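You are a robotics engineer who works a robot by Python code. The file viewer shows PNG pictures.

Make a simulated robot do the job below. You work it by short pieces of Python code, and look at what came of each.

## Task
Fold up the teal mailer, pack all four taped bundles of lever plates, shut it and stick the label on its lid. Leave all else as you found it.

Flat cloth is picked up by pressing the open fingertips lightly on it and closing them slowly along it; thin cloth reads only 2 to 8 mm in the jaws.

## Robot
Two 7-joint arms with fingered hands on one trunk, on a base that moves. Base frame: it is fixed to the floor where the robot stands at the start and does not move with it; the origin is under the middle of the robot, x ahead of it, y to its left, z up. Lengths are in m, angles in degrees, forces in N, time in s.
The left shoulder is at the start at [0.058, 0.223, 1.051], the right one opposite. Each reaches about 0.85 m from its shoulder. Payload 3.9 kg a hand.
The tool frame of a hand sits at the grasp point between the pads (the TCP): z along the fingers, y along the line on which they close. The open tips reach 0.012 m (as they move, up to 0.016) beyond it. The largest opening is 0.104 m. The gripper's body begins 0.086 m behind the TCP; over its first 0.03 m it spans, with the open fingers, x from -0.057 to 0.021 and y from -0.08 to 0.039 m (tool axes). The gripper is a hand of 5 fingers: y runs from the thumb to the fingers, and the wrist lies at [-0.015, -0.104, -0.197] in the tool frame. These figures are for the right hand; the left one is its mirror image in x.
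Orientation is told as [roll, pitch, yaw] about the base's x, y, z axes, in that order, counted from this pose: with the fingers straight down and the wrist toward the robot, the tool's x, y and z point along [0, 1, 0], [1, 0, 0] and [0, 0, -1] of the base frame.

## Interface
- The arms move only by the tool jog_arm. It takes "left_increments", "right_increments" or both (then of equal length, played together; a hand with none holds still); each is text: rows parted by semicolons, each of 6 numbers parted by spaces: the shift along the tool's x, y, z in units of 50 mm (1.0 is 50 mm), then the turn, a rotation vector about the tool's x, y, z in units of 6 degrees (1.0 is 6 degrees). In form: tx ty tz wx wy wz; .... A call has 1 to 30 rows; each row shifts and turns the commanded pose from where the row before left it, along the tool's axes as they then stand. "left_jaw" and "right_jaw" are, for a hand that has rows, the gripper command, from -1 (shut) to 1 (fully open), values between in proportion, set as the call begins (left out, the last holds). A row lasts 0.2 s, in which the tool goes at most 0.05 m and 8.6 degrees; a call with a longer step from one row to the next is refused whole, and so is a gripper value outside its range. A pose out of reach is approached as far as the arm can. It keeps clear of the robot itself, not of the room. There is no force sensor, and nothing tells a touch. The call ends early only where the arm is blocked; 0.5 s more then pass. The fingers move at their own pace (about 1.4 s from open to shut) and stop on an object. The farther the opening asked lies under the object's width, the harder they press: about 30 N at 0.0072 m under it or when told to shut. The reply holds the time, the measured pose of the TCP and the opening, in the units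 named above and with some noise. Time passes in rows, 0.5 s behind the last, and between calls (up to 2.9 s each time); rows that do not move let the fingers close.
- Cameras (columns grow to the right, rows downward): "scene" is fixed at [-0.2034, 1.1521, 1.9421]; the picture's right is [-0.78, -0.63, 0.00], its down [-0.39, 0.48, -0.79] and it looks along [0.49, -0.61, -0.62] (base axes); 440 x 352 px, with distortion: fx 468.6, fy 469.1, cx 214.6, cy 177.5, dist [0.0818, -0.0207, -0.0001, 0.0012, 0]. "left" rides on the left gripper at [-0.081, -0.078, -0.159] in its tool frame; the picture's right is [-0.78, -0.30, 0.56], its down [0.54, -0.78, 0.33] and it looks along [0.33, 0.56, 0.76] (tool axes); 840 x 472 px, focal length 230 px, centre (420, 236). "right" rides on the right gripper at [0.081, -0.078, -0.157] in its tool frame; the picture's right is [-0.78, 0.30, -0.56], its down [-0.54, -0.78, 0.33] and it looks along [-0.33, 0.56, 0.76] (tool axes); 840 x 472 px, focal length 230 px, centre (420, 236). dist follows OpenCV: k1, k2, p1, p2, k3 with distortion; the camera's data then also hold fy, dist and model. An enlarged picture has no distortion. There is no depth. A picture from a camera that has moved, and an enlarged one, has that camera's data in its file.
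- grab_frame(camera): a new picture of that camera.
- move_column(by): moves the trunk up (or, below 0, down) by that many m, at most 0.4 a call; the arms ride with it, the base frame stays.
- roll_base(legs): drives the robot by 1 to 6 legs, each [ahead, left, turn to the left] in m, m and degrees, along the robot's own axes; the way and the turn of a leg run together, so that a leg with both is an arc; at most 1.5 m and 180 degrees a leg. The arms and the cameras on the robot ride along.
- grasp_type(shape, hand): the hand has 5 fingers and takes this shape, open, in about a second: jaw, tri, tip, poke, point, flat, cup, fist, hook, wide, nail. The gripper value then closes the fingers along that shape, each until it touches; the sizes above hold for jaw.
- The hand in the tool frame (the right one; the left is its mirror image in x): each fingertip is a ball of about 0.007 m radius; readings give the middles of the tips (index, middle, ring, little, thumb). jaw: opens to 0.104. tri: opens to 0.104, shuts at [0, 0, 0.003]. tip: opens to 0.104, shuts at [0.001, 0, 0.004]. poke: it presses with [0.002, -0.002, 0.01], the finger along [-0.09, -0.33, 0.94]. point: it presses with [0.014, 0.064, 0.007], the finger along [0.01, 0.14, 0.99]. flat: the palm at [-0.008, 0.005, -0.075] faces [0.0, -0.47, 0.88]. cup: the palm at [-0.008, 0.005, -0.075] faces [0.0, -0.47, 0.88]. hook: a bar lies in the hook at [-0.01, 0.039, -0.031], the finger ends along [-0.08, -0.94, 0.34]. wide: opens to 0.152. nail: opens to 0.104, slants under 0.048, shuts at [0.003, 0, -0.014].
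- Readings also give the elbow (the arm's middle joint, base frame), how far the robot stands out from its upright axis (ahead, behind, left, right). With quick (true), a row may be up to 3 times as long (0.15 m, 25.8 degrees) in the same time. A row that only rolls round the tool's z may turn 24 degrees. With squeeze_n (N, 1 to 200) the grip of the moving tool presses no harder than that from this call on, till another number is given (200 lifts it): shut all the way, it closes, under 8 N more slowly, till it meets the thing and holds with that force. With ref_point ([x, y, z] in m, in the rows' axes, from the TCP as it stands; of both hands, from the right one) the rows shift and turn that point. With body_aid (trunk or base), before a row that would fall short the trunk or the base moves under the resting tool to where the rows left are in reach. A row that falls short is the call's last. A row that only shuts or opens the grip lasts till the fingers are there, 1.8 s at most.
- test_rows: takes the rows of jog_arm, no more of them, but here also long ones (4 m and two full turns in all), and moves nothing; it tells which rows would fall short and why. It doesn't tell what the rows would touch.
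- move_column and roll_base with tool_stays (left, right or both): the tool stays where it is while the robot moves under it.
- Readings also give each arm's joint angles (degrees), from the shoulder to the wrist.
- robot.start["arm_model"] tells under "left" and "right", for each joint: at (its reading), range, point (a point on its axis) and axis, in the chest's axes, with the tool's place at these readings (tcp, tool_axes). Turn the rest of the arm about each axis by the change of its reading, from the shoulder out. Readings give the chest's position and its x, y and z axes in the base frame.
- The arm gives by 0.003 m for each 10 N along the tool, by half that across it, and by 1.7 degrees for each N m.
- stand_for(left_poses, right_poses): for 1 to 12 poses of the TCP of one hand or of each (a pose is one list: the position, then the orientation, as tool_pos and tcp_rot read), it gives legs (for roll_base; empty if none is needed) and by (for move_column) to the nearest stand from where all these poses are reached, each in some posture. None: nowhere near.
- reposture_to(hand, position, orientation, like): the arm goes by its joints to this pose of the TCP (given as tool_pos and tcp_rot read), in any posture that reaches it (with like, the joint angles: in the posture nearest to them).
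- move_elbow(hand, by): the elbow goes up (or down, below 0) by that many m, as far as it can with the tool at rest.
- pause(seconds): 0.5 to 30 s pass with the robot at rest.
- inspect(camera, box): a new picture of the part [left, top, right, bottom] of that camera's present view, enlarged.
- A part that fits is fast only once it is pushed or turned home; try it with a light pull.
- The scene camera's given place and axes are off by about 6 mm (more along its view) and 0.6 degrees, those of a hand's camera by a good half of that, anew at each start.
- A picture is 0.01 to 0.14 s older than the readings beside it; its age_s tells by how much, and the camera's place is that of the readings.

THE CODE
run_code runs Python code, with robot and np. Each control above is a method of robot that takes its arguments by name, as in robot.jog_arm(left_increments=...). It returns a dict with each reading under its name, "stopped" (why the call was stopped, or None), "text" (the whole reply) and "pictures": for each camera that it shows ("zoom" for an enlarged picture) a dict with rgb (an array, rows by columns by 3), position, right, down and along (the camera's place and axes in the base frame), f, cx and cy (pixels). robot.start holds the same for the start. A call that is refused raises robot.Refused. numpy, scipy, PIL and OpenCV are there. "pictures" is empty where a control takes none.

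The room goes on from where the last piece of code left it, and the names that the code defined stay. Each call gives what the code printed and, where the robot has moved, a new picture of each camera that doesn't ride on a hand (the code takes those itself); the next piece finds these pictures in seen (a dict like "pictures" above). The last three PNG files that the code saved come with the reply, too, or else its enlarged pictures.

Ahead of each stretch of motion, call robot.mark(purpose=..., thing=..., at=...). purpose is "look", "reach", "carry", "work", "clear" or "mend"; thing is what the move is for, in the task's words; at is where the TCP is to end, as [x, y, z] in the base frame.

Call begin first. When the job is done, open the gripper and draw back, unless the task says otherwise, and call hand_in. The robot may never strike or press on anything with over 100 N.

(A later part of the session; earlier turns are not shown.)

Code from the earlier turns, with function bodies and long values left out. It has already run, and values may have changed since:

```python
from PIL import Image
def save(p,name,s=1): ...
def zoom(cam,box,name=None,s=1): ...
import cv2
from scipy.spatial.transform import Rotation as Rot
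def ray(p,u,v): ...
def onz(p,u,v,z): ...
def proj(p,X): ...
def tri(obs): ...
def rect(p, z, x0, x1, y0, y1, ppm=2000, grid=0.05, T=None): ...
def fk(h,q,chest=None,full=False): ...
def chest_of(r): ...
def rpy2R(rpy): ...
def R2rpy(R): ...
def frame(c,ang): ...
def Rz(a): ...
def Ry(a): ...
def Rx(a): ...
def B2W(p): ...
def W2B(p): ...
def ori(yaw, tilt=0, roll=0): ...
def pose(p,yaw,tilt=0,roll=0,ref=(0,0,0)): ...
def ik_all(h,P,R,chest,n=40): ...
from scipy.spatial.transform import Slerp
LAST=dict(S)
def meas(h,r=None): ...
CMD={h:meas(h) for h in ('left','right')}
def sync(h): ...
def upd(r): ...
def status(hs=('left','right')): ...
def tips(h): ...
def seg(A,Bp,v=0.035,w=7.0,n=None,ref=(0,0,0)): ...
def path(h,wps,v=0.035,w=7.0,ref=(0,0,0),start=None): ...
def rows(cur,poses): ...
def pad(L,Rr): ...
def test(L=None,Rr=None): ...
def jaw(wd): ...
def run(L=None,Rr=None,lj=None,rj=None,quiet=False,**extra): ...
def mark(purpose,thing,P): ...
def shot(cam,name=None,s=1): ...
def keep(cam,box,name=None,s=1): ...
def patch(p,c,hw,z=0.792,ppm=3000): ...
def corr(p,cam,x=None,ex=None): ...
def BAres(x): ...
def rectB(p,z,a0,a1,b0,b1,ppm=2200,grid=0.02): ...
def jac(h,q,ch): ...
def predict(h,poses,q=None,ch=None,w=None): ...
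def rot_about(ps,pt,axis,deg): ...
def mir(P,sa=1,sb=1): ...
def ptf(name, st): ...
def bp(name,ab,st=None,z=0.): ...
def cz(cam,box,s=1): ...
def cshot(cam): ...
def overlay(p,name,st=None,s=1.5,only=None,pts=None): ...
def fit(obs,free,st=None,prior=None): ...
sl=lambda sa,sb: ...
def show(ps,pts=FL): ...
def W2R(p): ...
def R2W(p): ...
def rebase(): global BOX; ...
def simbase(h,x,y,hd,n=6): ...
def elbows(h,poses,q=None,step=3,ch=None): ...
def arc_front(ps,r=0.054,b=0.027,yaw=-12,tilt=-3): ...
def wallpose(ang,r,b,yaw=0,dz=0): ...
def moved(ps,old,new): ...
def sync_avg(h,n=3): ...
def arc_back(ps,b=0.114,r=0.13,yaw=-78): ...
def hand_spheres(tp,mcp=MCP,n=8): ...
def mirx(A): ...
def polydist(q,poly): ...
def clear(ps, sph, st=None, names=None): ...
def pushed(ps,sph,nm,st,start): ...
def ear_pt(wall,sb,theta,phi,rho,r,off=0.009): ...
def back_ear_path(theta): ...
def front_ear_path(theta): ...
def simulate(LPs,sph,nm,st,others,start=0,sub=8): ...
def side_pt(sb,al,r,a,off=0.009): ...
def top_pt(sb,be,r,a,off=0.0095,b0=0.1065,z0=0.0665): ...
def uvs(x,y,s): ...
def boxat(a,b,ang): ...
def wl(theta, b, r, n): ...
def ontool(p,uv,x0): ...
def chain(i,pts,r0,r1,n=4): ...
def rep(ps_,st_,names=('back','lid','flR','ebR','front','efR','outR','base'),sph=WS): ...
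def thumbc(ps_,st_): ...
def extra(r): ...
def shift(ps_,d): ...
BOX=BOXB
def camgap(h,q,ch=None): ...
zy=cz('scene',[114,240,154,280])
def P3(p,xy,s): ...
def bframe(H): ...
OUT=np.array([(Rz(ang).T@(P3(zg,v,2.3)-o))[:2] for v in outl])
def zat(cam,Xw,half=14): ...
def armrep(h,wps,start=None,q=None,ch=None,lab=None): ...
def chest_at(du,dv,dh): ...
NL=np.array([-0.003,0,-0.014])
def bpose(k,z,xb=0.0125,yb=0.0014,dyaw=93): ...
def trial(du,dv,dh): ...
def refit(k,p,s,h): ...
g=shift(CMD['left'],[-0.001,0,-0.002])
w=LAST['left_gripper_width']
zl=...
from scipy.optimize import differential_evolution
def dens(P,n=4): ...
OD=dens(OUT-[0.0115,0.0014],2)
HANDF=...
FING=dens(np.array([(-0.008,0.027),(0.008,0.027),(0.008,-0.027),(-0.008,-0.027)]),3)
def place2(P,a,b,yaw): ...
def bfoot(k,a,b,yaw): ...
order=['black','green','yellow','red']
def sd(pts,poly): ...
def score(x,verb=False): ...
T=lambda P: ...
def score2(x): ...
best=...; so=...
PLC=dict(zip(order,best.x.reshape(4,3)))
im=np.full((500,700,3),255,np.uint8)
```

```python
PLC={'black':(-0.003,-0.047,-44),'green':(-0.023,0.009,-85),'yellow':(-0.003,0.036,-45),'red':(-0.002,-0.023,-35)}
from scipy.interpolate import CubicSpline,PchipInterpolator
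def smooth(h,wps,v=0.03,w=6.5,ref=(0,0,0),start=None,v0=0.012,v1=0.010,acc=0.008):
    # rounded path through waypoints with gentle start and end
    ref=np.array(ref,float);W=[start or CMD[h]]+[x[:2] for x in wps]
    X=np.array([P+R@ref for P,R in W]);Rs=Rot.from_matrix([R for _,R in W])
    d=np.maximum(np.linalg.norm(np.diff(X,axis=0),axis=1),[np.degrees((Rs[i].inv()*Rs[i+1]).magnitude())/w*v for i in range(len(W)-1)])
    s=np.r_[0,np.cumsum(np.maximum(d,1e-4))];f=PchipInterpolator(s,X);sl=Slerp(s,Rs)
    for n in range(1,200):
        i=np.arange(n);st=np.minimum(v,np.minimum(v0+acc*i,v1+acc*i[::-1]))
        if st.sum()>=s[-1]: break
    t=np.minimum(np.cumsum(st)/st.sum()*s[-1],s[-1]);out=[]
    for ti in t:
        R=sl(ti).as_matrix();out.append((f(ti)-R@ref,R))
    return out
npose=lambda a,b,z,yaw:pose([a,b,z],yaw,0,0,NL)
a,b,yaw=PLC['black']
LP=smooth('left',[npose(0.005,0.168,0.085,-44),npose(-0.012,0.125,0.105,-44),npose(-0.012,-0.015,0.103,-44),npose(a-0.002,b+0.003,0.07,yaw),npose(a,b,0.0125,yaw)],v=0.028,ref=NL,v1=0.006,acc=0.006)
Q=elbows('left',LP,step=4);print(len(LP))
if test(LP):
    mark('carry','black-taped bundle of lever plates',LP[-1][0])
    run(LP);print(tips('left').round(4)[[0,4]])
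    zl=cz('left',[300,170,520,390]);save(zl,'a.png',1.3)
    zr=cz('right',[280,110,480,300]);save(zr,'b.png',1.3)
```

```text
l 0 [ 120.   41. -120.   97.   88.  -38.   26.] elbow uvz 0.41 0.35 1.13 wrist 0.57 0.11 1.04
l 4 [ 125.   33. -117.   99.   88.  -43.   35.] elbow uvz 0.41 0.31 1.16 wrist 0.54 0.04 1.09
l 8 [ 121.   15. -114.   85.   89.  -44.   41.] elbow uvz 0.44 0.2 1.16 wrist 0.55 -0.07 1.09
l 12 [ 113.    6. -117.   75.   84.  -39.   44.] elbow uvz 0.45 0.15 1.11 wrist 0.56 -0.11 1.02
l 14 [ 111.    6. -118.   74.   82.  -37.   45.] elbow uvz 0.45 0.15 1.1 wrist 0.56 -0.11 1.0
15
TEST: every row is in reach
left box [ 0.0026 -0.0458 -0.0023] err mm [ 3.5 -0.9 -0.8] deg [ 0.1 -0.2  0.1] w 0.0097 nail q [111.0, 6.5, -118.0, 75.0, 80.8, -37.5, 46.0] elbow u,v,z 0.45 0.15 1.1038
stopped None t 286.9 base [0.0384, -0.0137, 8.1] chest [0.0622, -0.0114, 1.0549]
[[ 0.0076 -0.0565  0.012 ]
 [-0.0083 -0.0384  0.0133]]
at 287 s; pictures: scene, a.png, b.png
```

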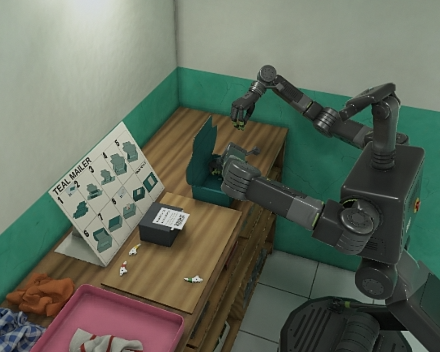

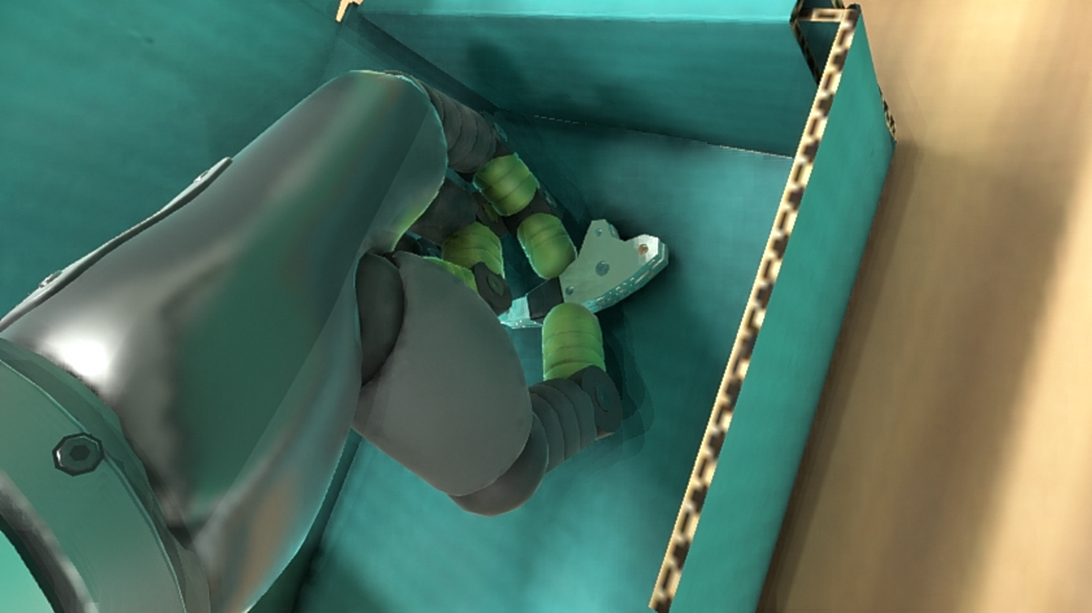

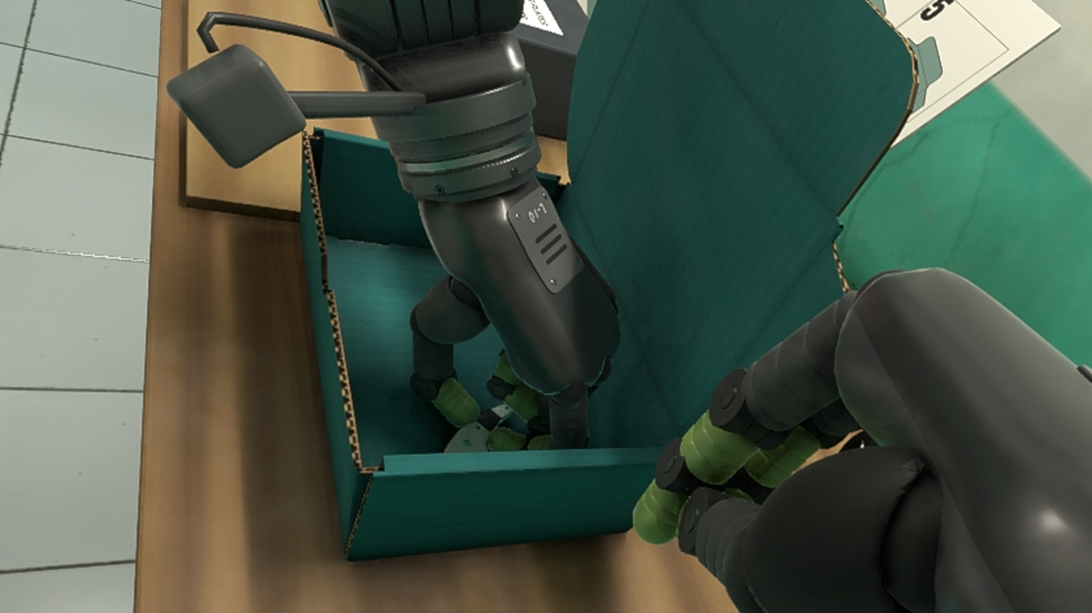

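```python
XB=0.0112
def goto_bundle(k,mid):
    a,b,_=W2B(CMD['left'][0]+CMD['left'][1]@NL);y0=np.degrees(np.arctan2(CMD['left'][1][1,1],CMD['left'][1][0,1]))-BOX['ang']
    g,p,yaw=bpose(k,0.036,XB);gh=bpose(k,0.075,XB)[0]
    c=shift(CMD['left'],[0,0,0.001])
    W=[npose(a-0.003,b,0.06,y0),npose(min(a,-0.015),b+0.012,0.10,y0)]+[npose(*m[:3],y0+(yaw-y0)*m[3]) for m in mid]+[gh,g]
    return [c,c]+smooth('left',W,v=0.04,w=7.5,ref=NL,start=c,v0=0.012,v1=0.012,acc=0.01),g
LP,g=goto_bundle('green',[(-0.06,0.2,0.118,0.5)])
Q=elbows('left',LP,step=5);print(len(LP))
if test(LP):
    mark('clear','black-taped bundle of lever plates',LP[5][0]) 
    mark('reach','green-taped bundle of lever plates',bpose('green',0.016)[0][0])
    run(LP,lj=jaw(0.023));print(tips('left').round(4)[[0,4]])
    zl=cz('left',[330,200,490,360]);save(zl,'a.png',1.3)
    zr=cz('right',[280,110,480,300]);save(zr,'b.png',1.3)
    zc=cz('scene',[170,100,290,200]);overlay(zc,'c.png',s=2.3,only=['lid','tuck','flL','flR','front','back','outL','outR'])
```

```text
l 0 [ 111.    6. -118.   75.   81.  -38.   46.] elbow uvz 0.45 0.15 1.1 wrist 0.56 -0.11 1.0
l 5 [ 120.   12. -113.   82.   89.  -44.   41.] elbow uvz 0.44 0.18 1.16 wrist 0.54 -0.09 1.09
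l 10 [ 126.   48. -114.  108.   97.  -45.   14.] elbow uvz 0.38 0.38 1.14 wrist 0.52 0.11 1.1
l 15 [ 126.   81. -113.  103.  117.  -62.  -39.] elbow uvz 0.25 0.49 1.07 wrist 0.52 0.35 1.09
l 20 [ 120.   85. -117.   95.  123.  -61.  -61.] elbow uvz 0.23 0.5 1.06 wrist 0.52 0.42 1.02
21
TEST: every row is in reach
Traceback (most recent call last):
  File "code168", line 14, in <module>
    run(LP,lj=jaw(0.023));print(tips('left').round(4)[[0,4]])
    ~~~^^^^^^^^^^^^^^^^^^
  File "code11", line 66, in run
    r=robot.jog_arm(**kw);upd(r)
Refused: row 14 steps farther than a row can; nothing moved
at 287 s; pictures: scene
```

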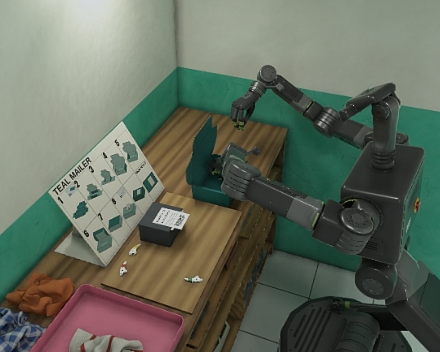

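```python
def smooth(h,wps,v=0.03,w=6.5,ref=(0,0,0),start=None,v0=0.012,v1=0.010,acc=0.008):
    ref=np.array(ref,float);W=[start or CMD[h]]+[x[:2] for x in wps]
    X=np.array([P+R@ref for P,R in W]);Rs=Rot.from_matrix([R for _,R in W])
    d=np.maximum(np.linalg.norm(np.diff(X,axis=0),axis=1),[np.degrees((Rs[i].inv()*Rs[i+1]).magnitude())/w*v for i in range(len(W)-1)])
    s=np.r_[0,np.cumsum(np.maximum(d,1e-4))];f=PchipInterpolator(s,X);sl=Slerp(s,Rs)
    ss=np.linspace(0,s[-1],400);Rd=sl(ss);Pd=f(ss)-Rd.apply(ref)
    L=np.r_[0,np.cumsum(np.maximum(np.linalg.norm(np.diff(Pd,axis=0),axis=1),np.degrees((Rd[:-1].inv()*Rd[1:]).magnitude())/w*v)+1e-9)]
    for n in range(1,300):
        i=np.arange(n);st=np.minimum(v,np.minimum(v0+acc*i,v1+acc*i[::-1]))
        if st.sum()>=L[-1]: break
    t=np.clip(np.interp(np.cumsum(st)/st.sum()*L[-1],L,ss),0,s[-1]);out=[]
    for ti in t:
        R=sl(ti).as_matrix();out.append((f(ti)-R@ref,R))
    return out
LP,g=goto_bundle('green',[(-0.06,0.2,0.118,0.5)])
run(LP,lj=jaw(0.023));print(tips('left').round(4)[[0,4]])
zl=cz('left',[330,200,490,360]);save(zl,'a.png',1.3)
zr=cz('right',[280,110,480,300]);save(zr,'b.png',1.3)
zc=cz('scene',[170,100,290,200]);overlay(zc,'c.png',s=2.3,only=['lid','tuck','flL','flR','front','back','outL','outR'])
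```

```text
left box [-0.0751  0.4648  0.0216] err mm [ 3.2 -0.4 -0.4] deg [-0.2 -0.3  0.2] w 0.023 nail q [111.7, 84.7, -109.3, 94.5, 122.6, -61.1, -60.9] elbow u,v,z 0.23 0.5 1.059
stopped None t 293.0 base [0.0384, -0.0137, 8.1] chest [0.0593, -0.0101, 1.06]
[[-0.0703  0.4468  0.0356]
 [-0.0843  0.482   0.0372]]
at 293 s; pictures: scene, a.png, b.png, c.png
```

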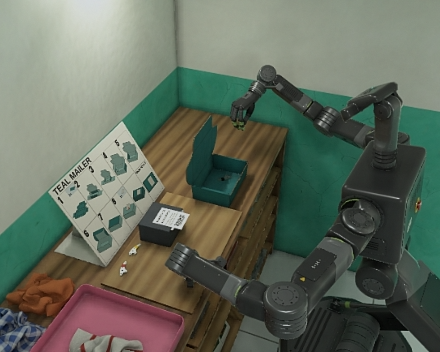

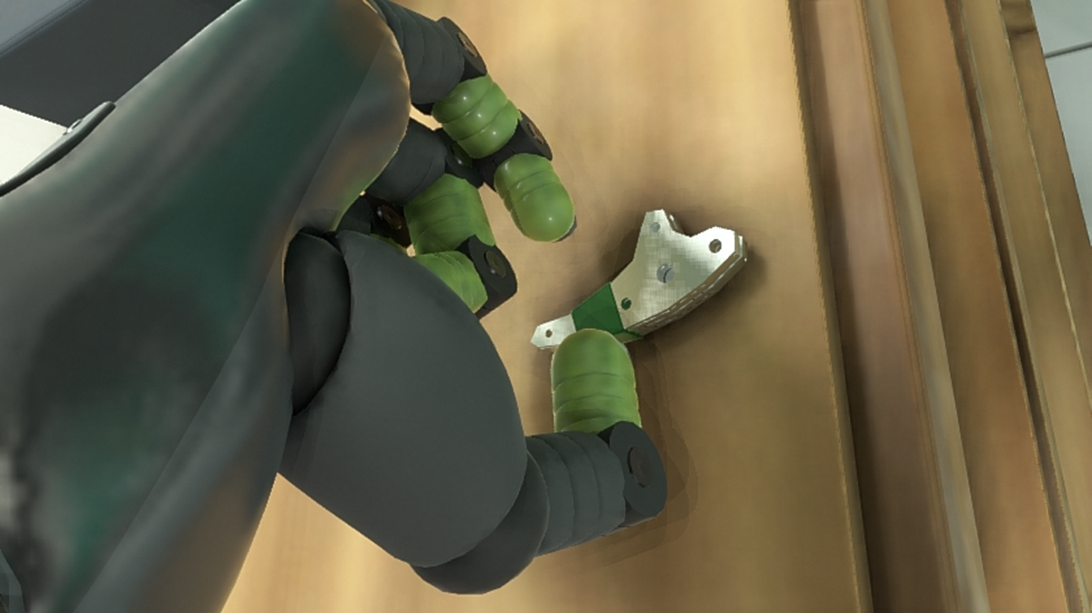

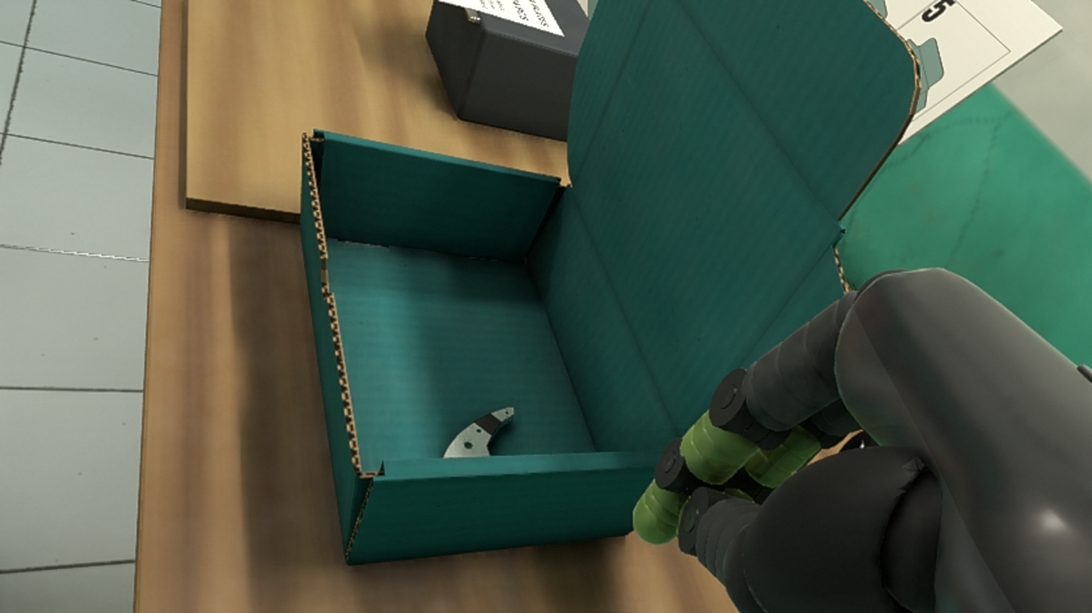

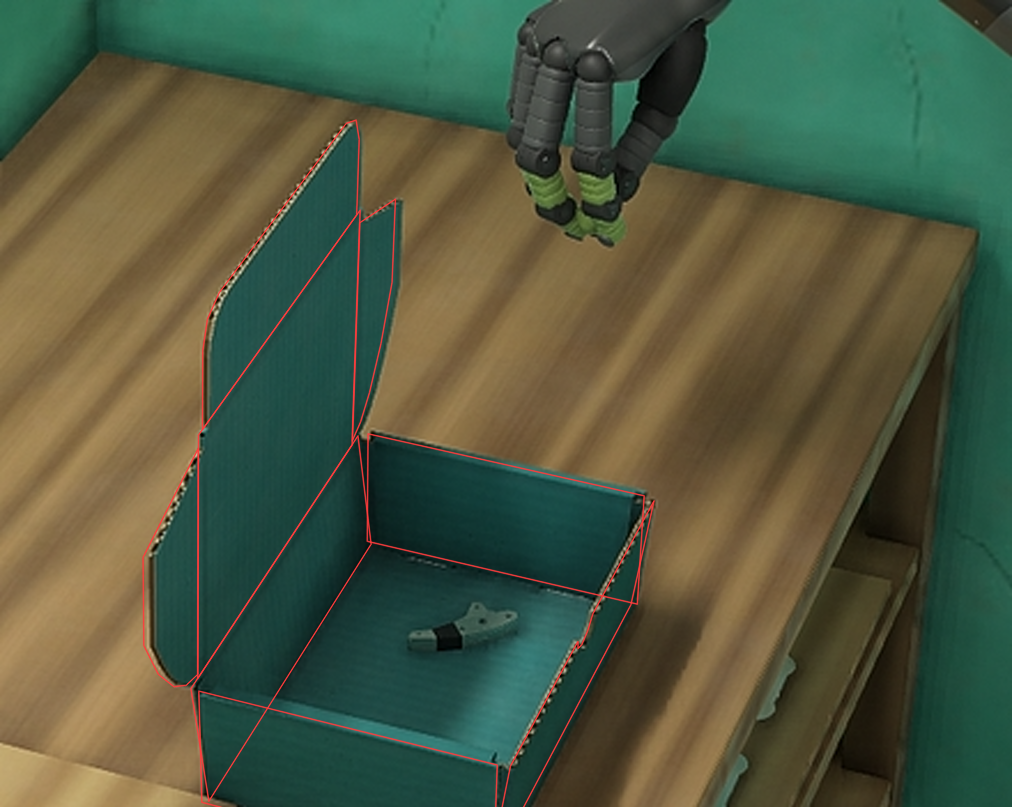

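```python
def pick(k):
    sync('left')
    g1,p,yaw=bpose(k,0.025,XB);g2=bpose(k,0.0132,XB)[0];print(p,yaw)
    run([g1]+seg(g1,g2,n=2),None);print(tips('left').round(4)[[0,4]])
    run([g2],None,lj=-1,squeeze_n=5,quiet=True);print('w',LAST['left_gripper_width'])
    a,b,y=PLC[k];mark('carry',k+'-taped bundle of lever plates',npose(a,b,0.0125,y)[0])
    run([shift(g2,[0,0,0.008*i]) for i in(1,2,3,4)],None);print(tips('left').round(4)[[0,4]])
    zl=cz('left',[330,200,490,360]);save(zl,'a.png',1.3);return zl
refit('green',zl,1.3,dict(big=(664,273),mid=(626,303),tip=(548,333),end=(715,246),ear=(654,227)))
zl=pick('green')
```

```text
green moved mm [ 2.2 -0.4 -0. ] deg -0.1 scale 1.0
[-0.0793  0.4631  0.025 ] -70.39942314276857
left box [-0.0764  0.4636  0.0012] err mm [ 0.1 -0.5  2. ] deg [ 0.2 -0.2 -0.1] w 0.0232 nail q [108.9, 83.9, -110.0, 93.9, 123.1, -58.4, -63.1] elbow u,v,z 0.23 0.5 1.0549
stopped None t 294.0 base [0.0384, -0.0137, 8.1] chest [0.059, -0.0103, 1.0601]
[[-0.0733  0.4461  0.0162]
 [-0.0854  0.4808  0.0169]]
w 0.0138
left box [-0.0786  0.4641  0.031 ] err mm [-2.2 -0.  -0.2] deg [ 0.3 -0.1 -0.3] w 0.009 nail q [111.3, 85.0, -106.9, 95.2, 121.6, -63.1, -59.5] elbow u,v,z 0.23 0.5 1.0565
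stopped None t 296.1 base [0.0384, -0.0137, 8.1] chest [0.0584, -0.0104, 1.0595]
[[-0.0778  0.4522  0.0449]
 [-0.0852  0.4754  0.0466]]
at 296 s; pictures: scene, a.png
```

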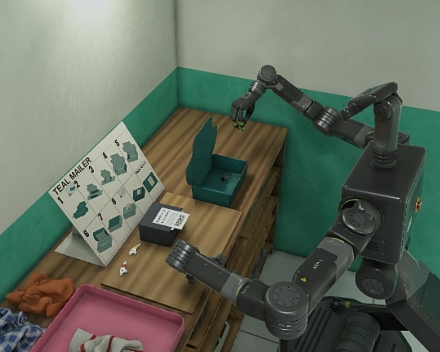

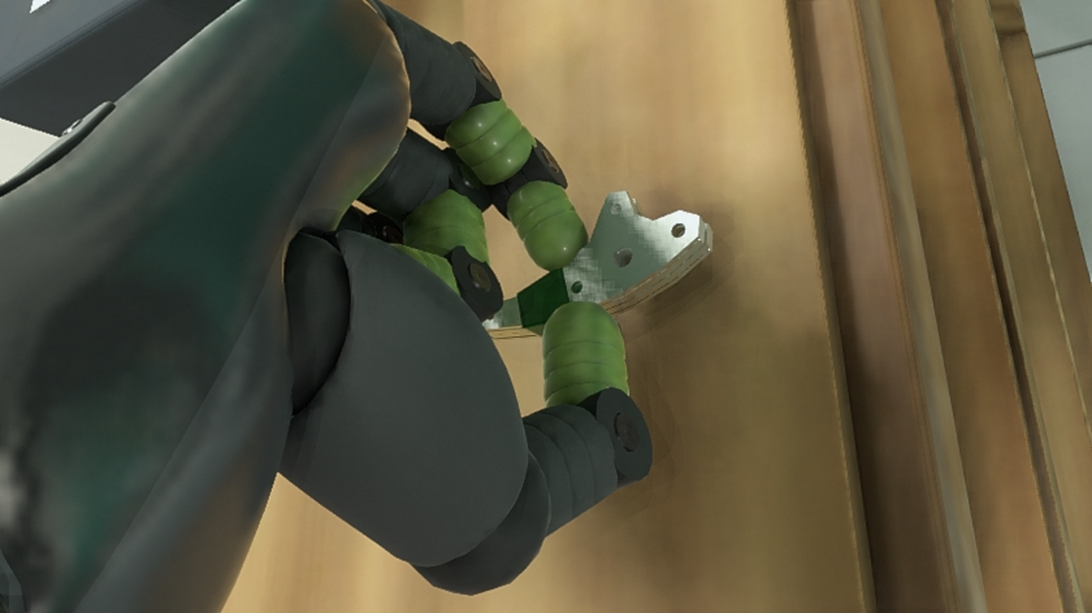

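```python
for px in[(345,0),(0,460)]: print('card foot',W2B(onz(zy,*uvs(*px,2.3),0.8)).round(3))
for px in[(636,8),(1008,98)]: print('dispenser foot',W2B(onz(zy,*uvs(*px,2.3),0.808)).round(3))
a,b,yaw=PLC['green']
LP=smooth('left',[npose(-0.078,0.43,0.09,-71),npose(-0.065,0.22,0.113,-78),npose(-0.03,0.06,0.105,-84),npose(a,b+0.003,0.07,yaw),npose(a,b,0.012,yaw)],v=0.036,ref=NL,v1=0.006,acc=0.007)
print(len(LP))
if test(LP):
    run(LP);print(tips('left').round(4)[[0,4]])
    zl=cz('left',[300,170,520,390]);save(zl,'a.png',1.3)
```

```text
card foot [0.198 0.377 0.   ]
card foot [0.2   0.486 0.   ]
dispenser foot [0.148 0.368 0.008]
dispenser foot [0.082 0.365 0.008]
20
TEST: every row is in reach
left box [-0.022   0.0102 -0.0036] err mm [-2.   0.9 -1.6] deg [ 0.4  0.  -0.3] w 0.0095 nail q [101.6, 18.8, -104.7, 73.2, 114.7, -44.0, -31.4] elbow u,v,z 0.46 0.22 1.0627
stopped None t 301.2 base [0.0384, -0.0137, 8.1] chest [0.0605, -0.0116, 1.0599]
[[-0.0245 -0.0013  0.0104]
 [-0.0246  0.0235  0.0113]]
at 301 s; pictures: scene, a.png
```

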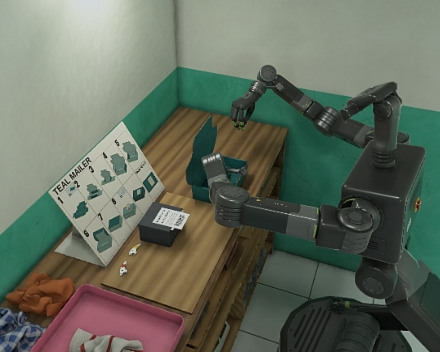

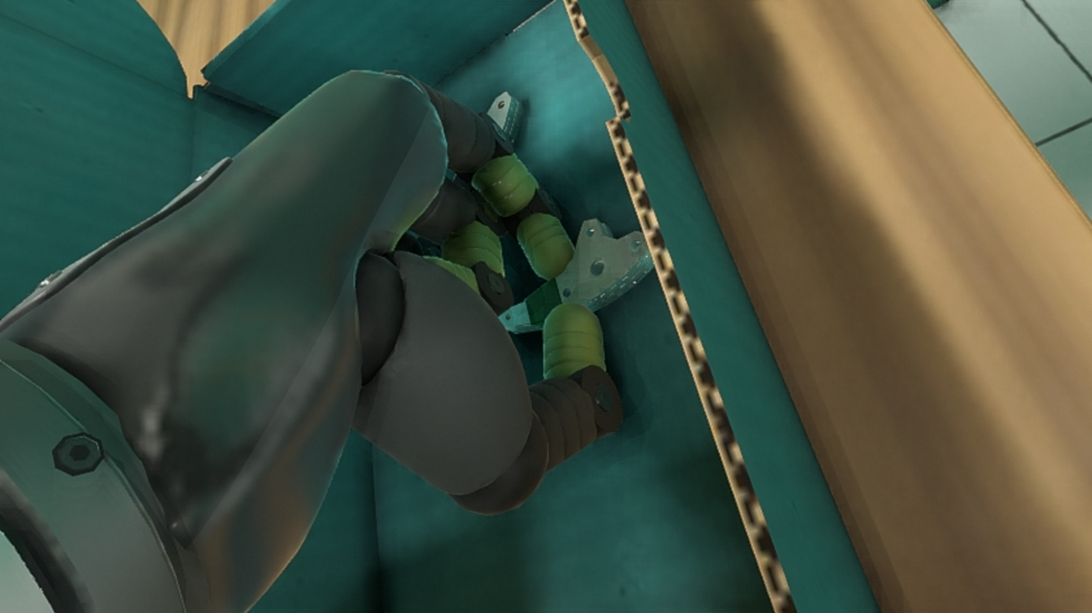

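```python
LP,g=goto_bundle('yellow',[(-0.02,0.17,0.125,0.35),(0.05,0.31,0.135,0.7),(0.135,0.405,0.115,0.97)])
Q=elbows('left',LP,step=5);print(len(LP))
print(np.array([W2B(P+R@NL) for P,R in LP]).round(3).tolist())
if test(LP):
    mark('reach','yellow-taped bundle of lever plates',bpose('yellow',0.016)[0][0])
    run(LP,lj=jaw(0.023));print(tips('left').round(4)[[0,4]])
    zl=cz('left',[330,200,490,360]);save(zl,'a.png',1.3)
    l=cshot('left');save(l,'b.png',1.5)
    zc=cz('scene',[170,100,290,200]);overlay(zc,'c.png',s=2.3,only=['lid','tuck','flL','flR','front','back','outL','outR'])
```

```text
l 0 [ 101.   19. -104.   72.  115.  -44.  -32.] elbow uvz 0.45 0.22 1.06 wrist 0.61 -0.04 1.0
l 5 [ 111.   22. -102.   76.  118.  -51.  -26.] elbow uvz 0.45 0.24 1.11 wrist 0.61 -0.02 1.09
l 10 [ 126.   49. -116.   98.  103.  -45.    5.] elbow uvz 0.37 0.38 1.15 wrist 0.57 0.15 1.11
l 15 [ 126.   54. -121.   79.   99.  -48.   13.] elbow uvz 0.36 0.41 1.14 wrist 0.63 0.27 1.11
l 20 [ 114.   49. -124.   66.   97.  -38.   20.] elbow uvz 0.39 0.38 1.1 wrist 0.67 0.3 1.02
21
[[-0.023, 0.009, 0.013], [-0.023, 0.009, 0.013], [-0.024, 0.009, 0.024], [-0.025, 0.009, 0.045], [-0.026, 0.011, 0.076], [-0.022, 0.027, 0.104], [-0.024, 0.061, 0.113], [-0.026, 0.098, 0.118], [-0.026, 0.136, 0.122], [-0.019, 0.173, 0.125], [-0.005, 0.209, 0.129], [0.012, 0.243, 0.132], [0.03, 0.276, 0.134], [0.05, 0.309, 0.135], [0.072, 0.34, 0.134], [0.098, 0.369, 0.129], [0.124, 0.395, 0.121], [0.142, 0.411, 0.099], [0.145, 0.414, 0.069], [0.145, 0.414, 0.047], [0.145, 0.414, 0.036]]
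TEST: every row is in reach
left box [0.1435 0.4165 0.0194] err mm [-2.  -0.3 -2.6] deg [ 0.4 -0.1 -0.3] w 0.0226 nail q [113.0, 50.2, -122.4, 67.3, 93.6, -38.2, 21.1] elbow u,v,z 0.38 0.39 1.0979
stopped None t 306.6 base [0.0384, -0.0137, 8.1] chest [0.0588, -0.0102, 1.061]
[[0.1602 0.4099 0.0332]
 [0.1245 0.4169 0.0345]]
at 307 s; pictures: scene, a.png, b.png, c.png
```

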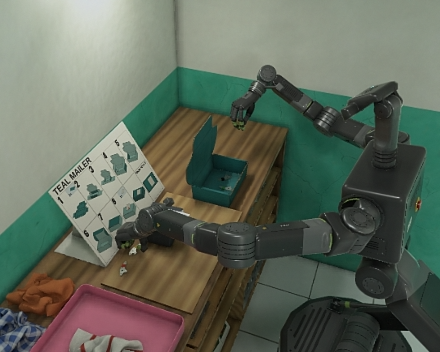

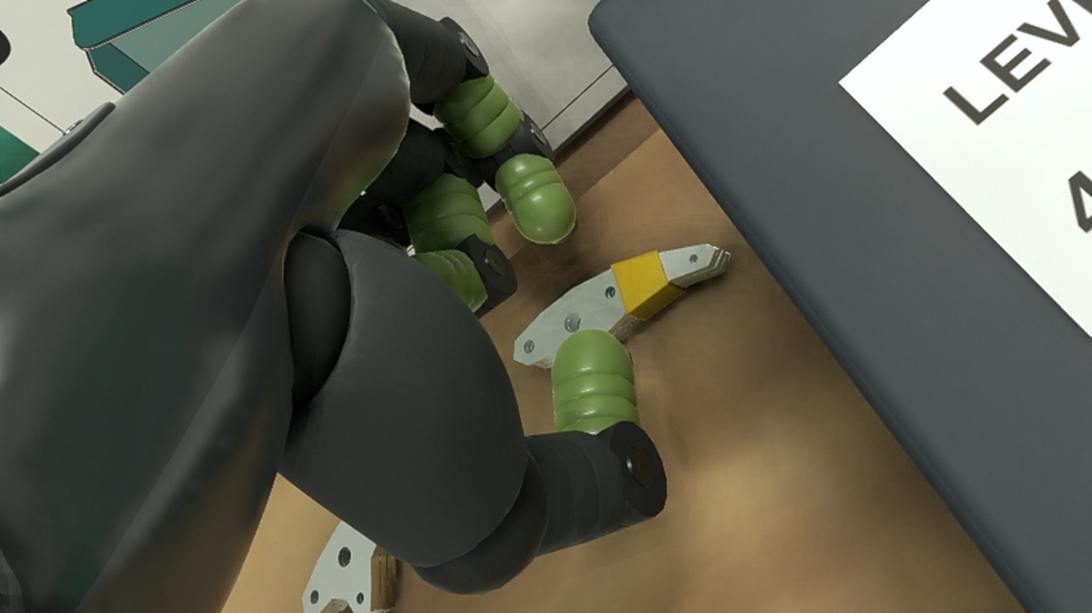

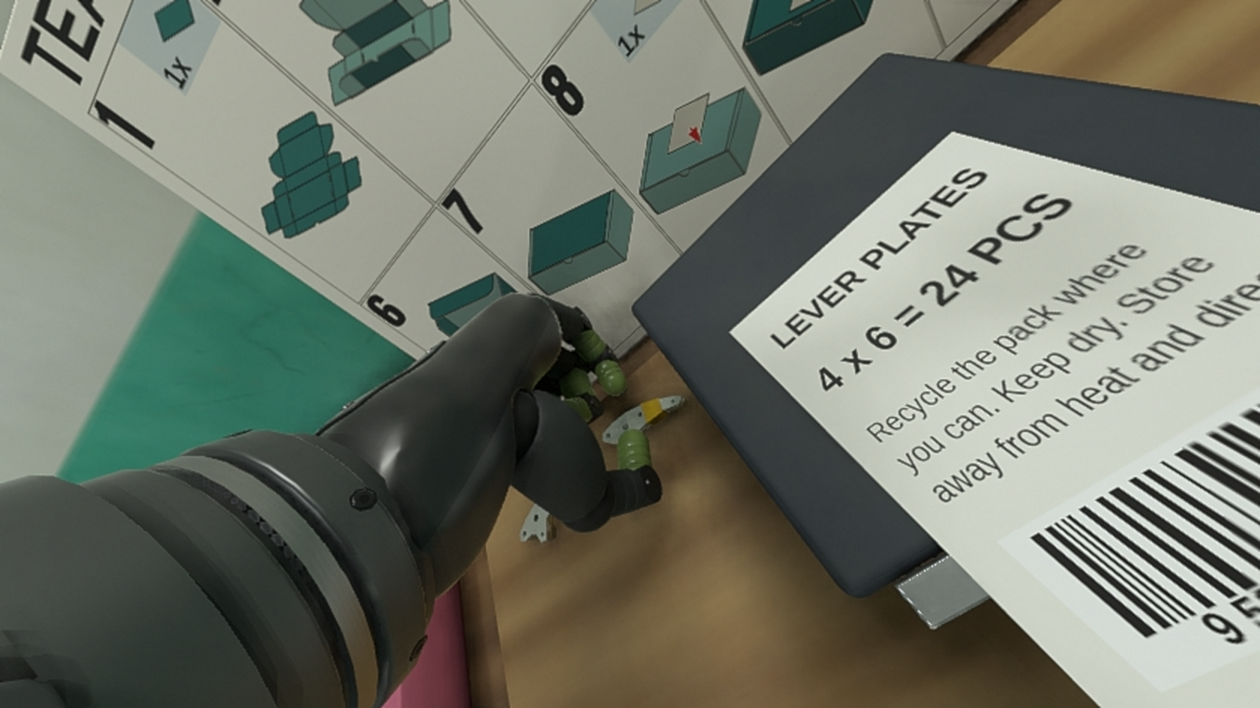

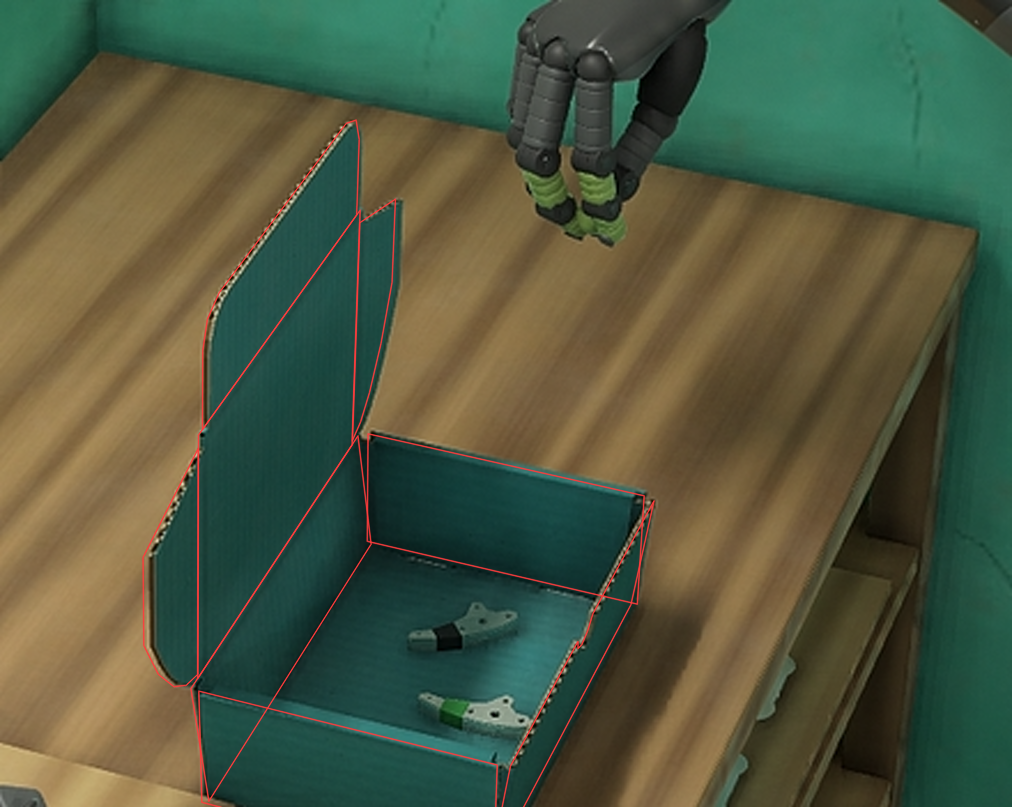

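```python
lab1=l
refit('yellow',zl,1.3,dict(big=(572,323),mid=(610,292),tip=(694,259),end=(529,347)))
XB=0.0125
zl=pick('yellow')
```

```text
yellow moved mm [-0.9  0.9 -0. ] deg 0.0 scale 1.007
[0.1443 0.4137 0.025 ] -8.679326611265694
left box [0.1455 0.4158 0.0029] err mm [ 0.7 -0.9  3.7] deg [-0.1 -0.2  0.2] w 0.0227 nail q [110.3, 49.6, -121.8, 65.8, 93.5, -36.3, 21.4] elbow u,v,z 0.39 0.38 1.0874
stopped None t 307.6 base [0.0384, -0.0137, 8.1] chest [0.0588, -0.0101, 1.061]
[[0.1622 0.4095 0.0168]
 [0.1264 0.4161 0.0179]]
w 0.0121
left box [0.1438 0.417  0.0333] err mm [-1.   0.3  2.1] deg [-0.1 -0.2  0.3] w 0.0095 nail q [113.4, 50.8, -120.4, 67.2, 93.5, -40.2, 20.8] elbow u,v,z 0.38 0.39 1.0989
stopped None t 309.6 base [0.0384, -0.0137, 8.1] chest [0.0587, -0.0101, 1.061]
[[0.155  0.4116 0.048 ]
 [0.1293 0.4162 0.0477]]
at 310 s; pictures: scene, a.png
```

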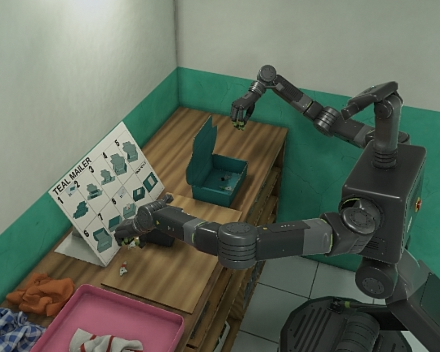

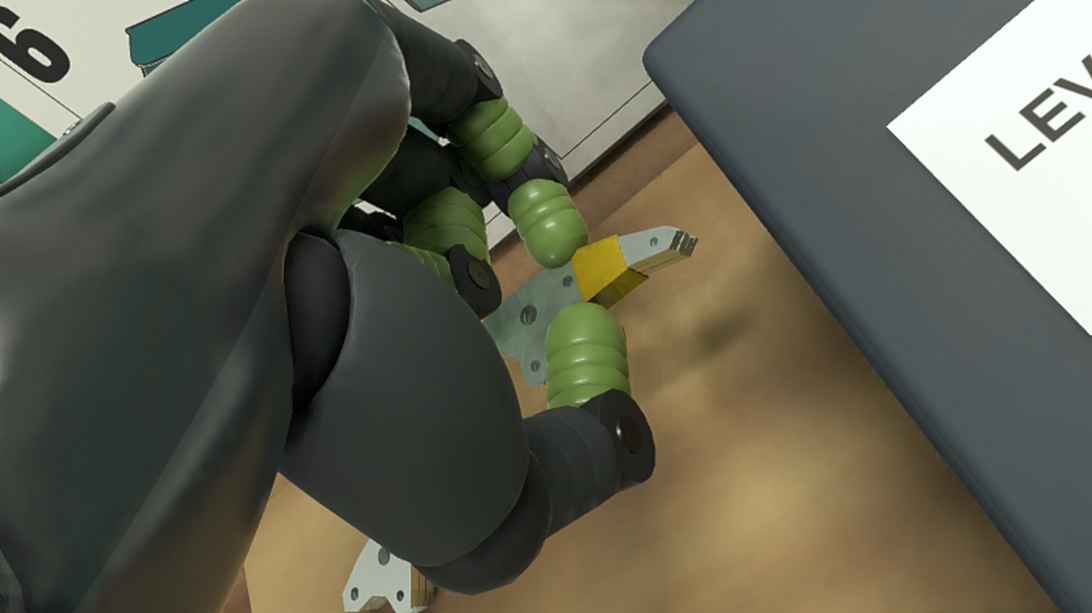

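```python
for n,px in[('g big',(495,714)),('g tip',(428,699)),('k big',(482,621)),('k tip',(419,636))]: print(n,W2B(onz(zc,*uvs(*px,2.3),0.81)).round(4))
a,b,yaw=-0.001,0.038,-45
LP=smooth('left',[npose(0.143,0.412,0.10,-10),npose(0.12,0.385,0.128,-13),npose(0.045,0.30,0.135,-25),npose(-0.015,0.17,0.122,-40),npose(-0.012,0.06,0.103,-45),npose(a-0.001,b+0.001,0.07,yaw),npose(a,b,0.012,yaw)],v=0.036,ref=NL,v1=0.006,acc=0.007)
print(len(LP))
if test(LP):
    run(LP);print(tips('left').round(4)[[0,4]])
    zl=cz('left',[300,170,520,390]);save(zl,'a.png',1.3)
    zr=cz('right',[280,110,480,300]);save(zr,'b.png',1.3)
```

```text
g big [-0.0373  0.0085  0.01  ]
g tip [-0.0042  0.0095  0.01  ]
k big [-0.0081 -0.0561  0.01  ]
k tip [ 0.0163 -0.034   0.01  ]
20
TEST: every row is in reach
left box [0.0007 0.0385 0.0028] err mm [-0.4 -1.6  4.8] deg [0.1 0.  0.3] w 0.0095 nail q [112.7, 20.4, -119.1, 87.3, 77.9, -35.7, 43.5] elbow u,v,z 0.45 0.23 1.1163
stopped None t 314.8 base [0.0384, -0.0137, 8.1] chest [0.0602, -0.0122, 1.0598]
[[ 0.0066  0.0275  0.0175]
 [-0.0114  0.0464  0.0172]]
at 315 s; pictures: scene, a.png, b.png
```

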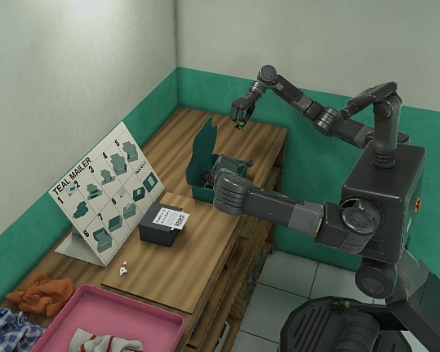

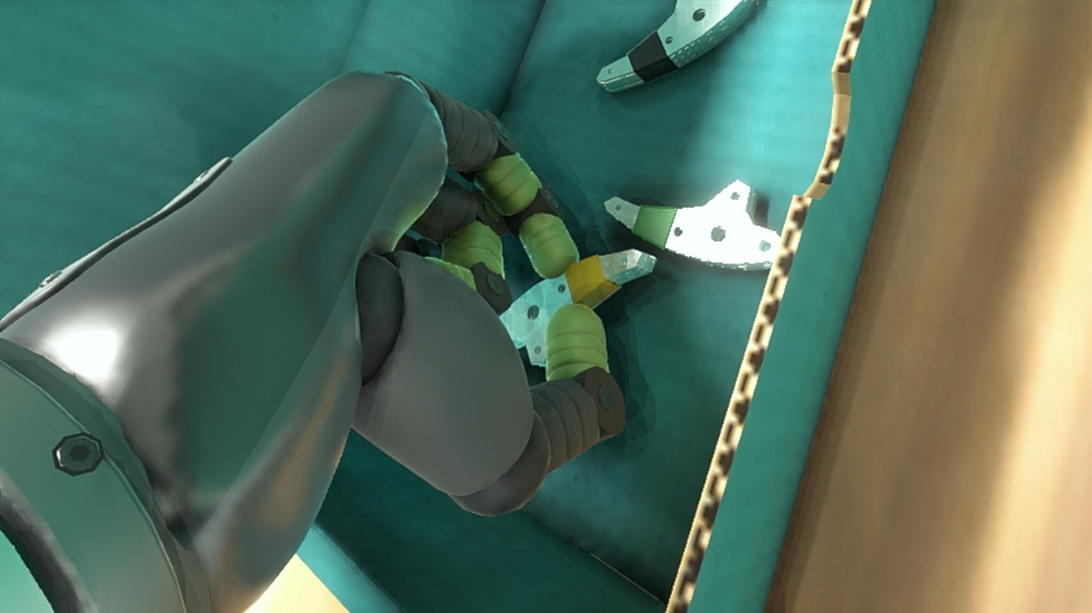

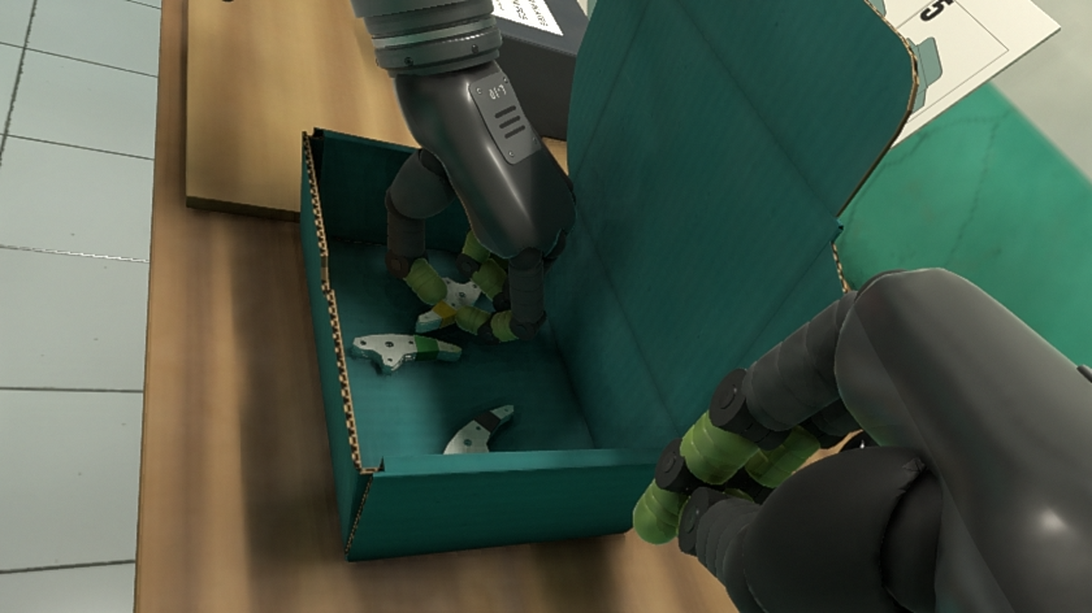

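```python
run([shift(CMD['left'],[0,0,-0.005])]);print(tips('left').round(4)[[0,4]])
sync('left')
LP,g=goto_bundle('red',[(-0.02,0.17,0.125,0.25),(0.04,0.32,0.135,0.55),(0.12,0.47,0.11,0.92)])
Q=elbows('left',LP,step=5);print(len(LP))
if test(LP):
    mark('reach','red-taped bundle of lever plates',bpose('red',0.016)[0][0])
    run(LP,lj=jaw(0.023));print(tips('left').round(4)[[0,4]])
    zl=cz('left',[330,200,490,360]);save(zl,'a.png',1.3)
    lab2=cshot('left');save(lab2,'b.png',1.5)
    zc=cz('scene',[170,100,290,200]);overlay(zc,'c.png',s=2.3,only=['lid','tuck','flL','flR','front','back','outL','outR'])
```

```text
left box [ 0.002   0.0397 -0.0032] err mm [ 0.9 -0.4  3.8] deg [0.1 0.  0.3] w 0.0095 nail q [112.1, 20.4, -119.3, 87.2, 77.1, -35.3, 43.9] elbow u,v,z 0.45 0.23 1.112
stopped None t 315.4 base [0.0384, -0.0137, 8.1] chest [0.0602, -0.0122, 1.0598]
[[ 0.0079  0.0286  0.0115]
 [-0.0101  0.0476  0.0112]]
l 0 [ 112.   20. -119.   86.   78.  -35.   43.] elbow uvz 0.45 0.23 1.11 wrist 0.56 -0.03 1.0
l 5 [ 123.   26. -116.   95.   85.  -43.   43.] elbow uvz 0.43 0.26 1.17 wrist 0.54 -0.01 1.09
l 10 [ 133.   49. -124.  105.   81.  -51.   50.] elbow uvz 0.36 0.39 1.17 wrist 0.54 0.15 1.12
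l 15 [ 131.   57. -128.   84.   82.  -53.   45.] elbow uvz 0.34 0.42 1.14 wrist 0.61 0.29 1.11
l 20 [ 117.   52. -130.   66.   83.  -43.   50.] elbow uvz 0.37 0.4 1.11 wrist 0.66 0.33 1.02
21
TEST: every row is in reach
left box [0.1411 0.4997 0.019 ] err mm [ 0.9  0.1 -3. ] deg [-0.4  0.1 -0. ] w 0.023 nail q [111.8, 54.4, -119.9, 65.9, 77.7, -46.8, 48.4] elbow u,v,z 0.37 0.41 1.089
stopped None t 321.6 base [0.0384, -0.0137, 8.1] chest [0.0603, -0.0096, 1.0623]
[[0.1606 0.5023 0.0322]
 [0.1228 0.491  0.0346]]
at 322 s; pictures: scene, a.png, b.png, c.png
```

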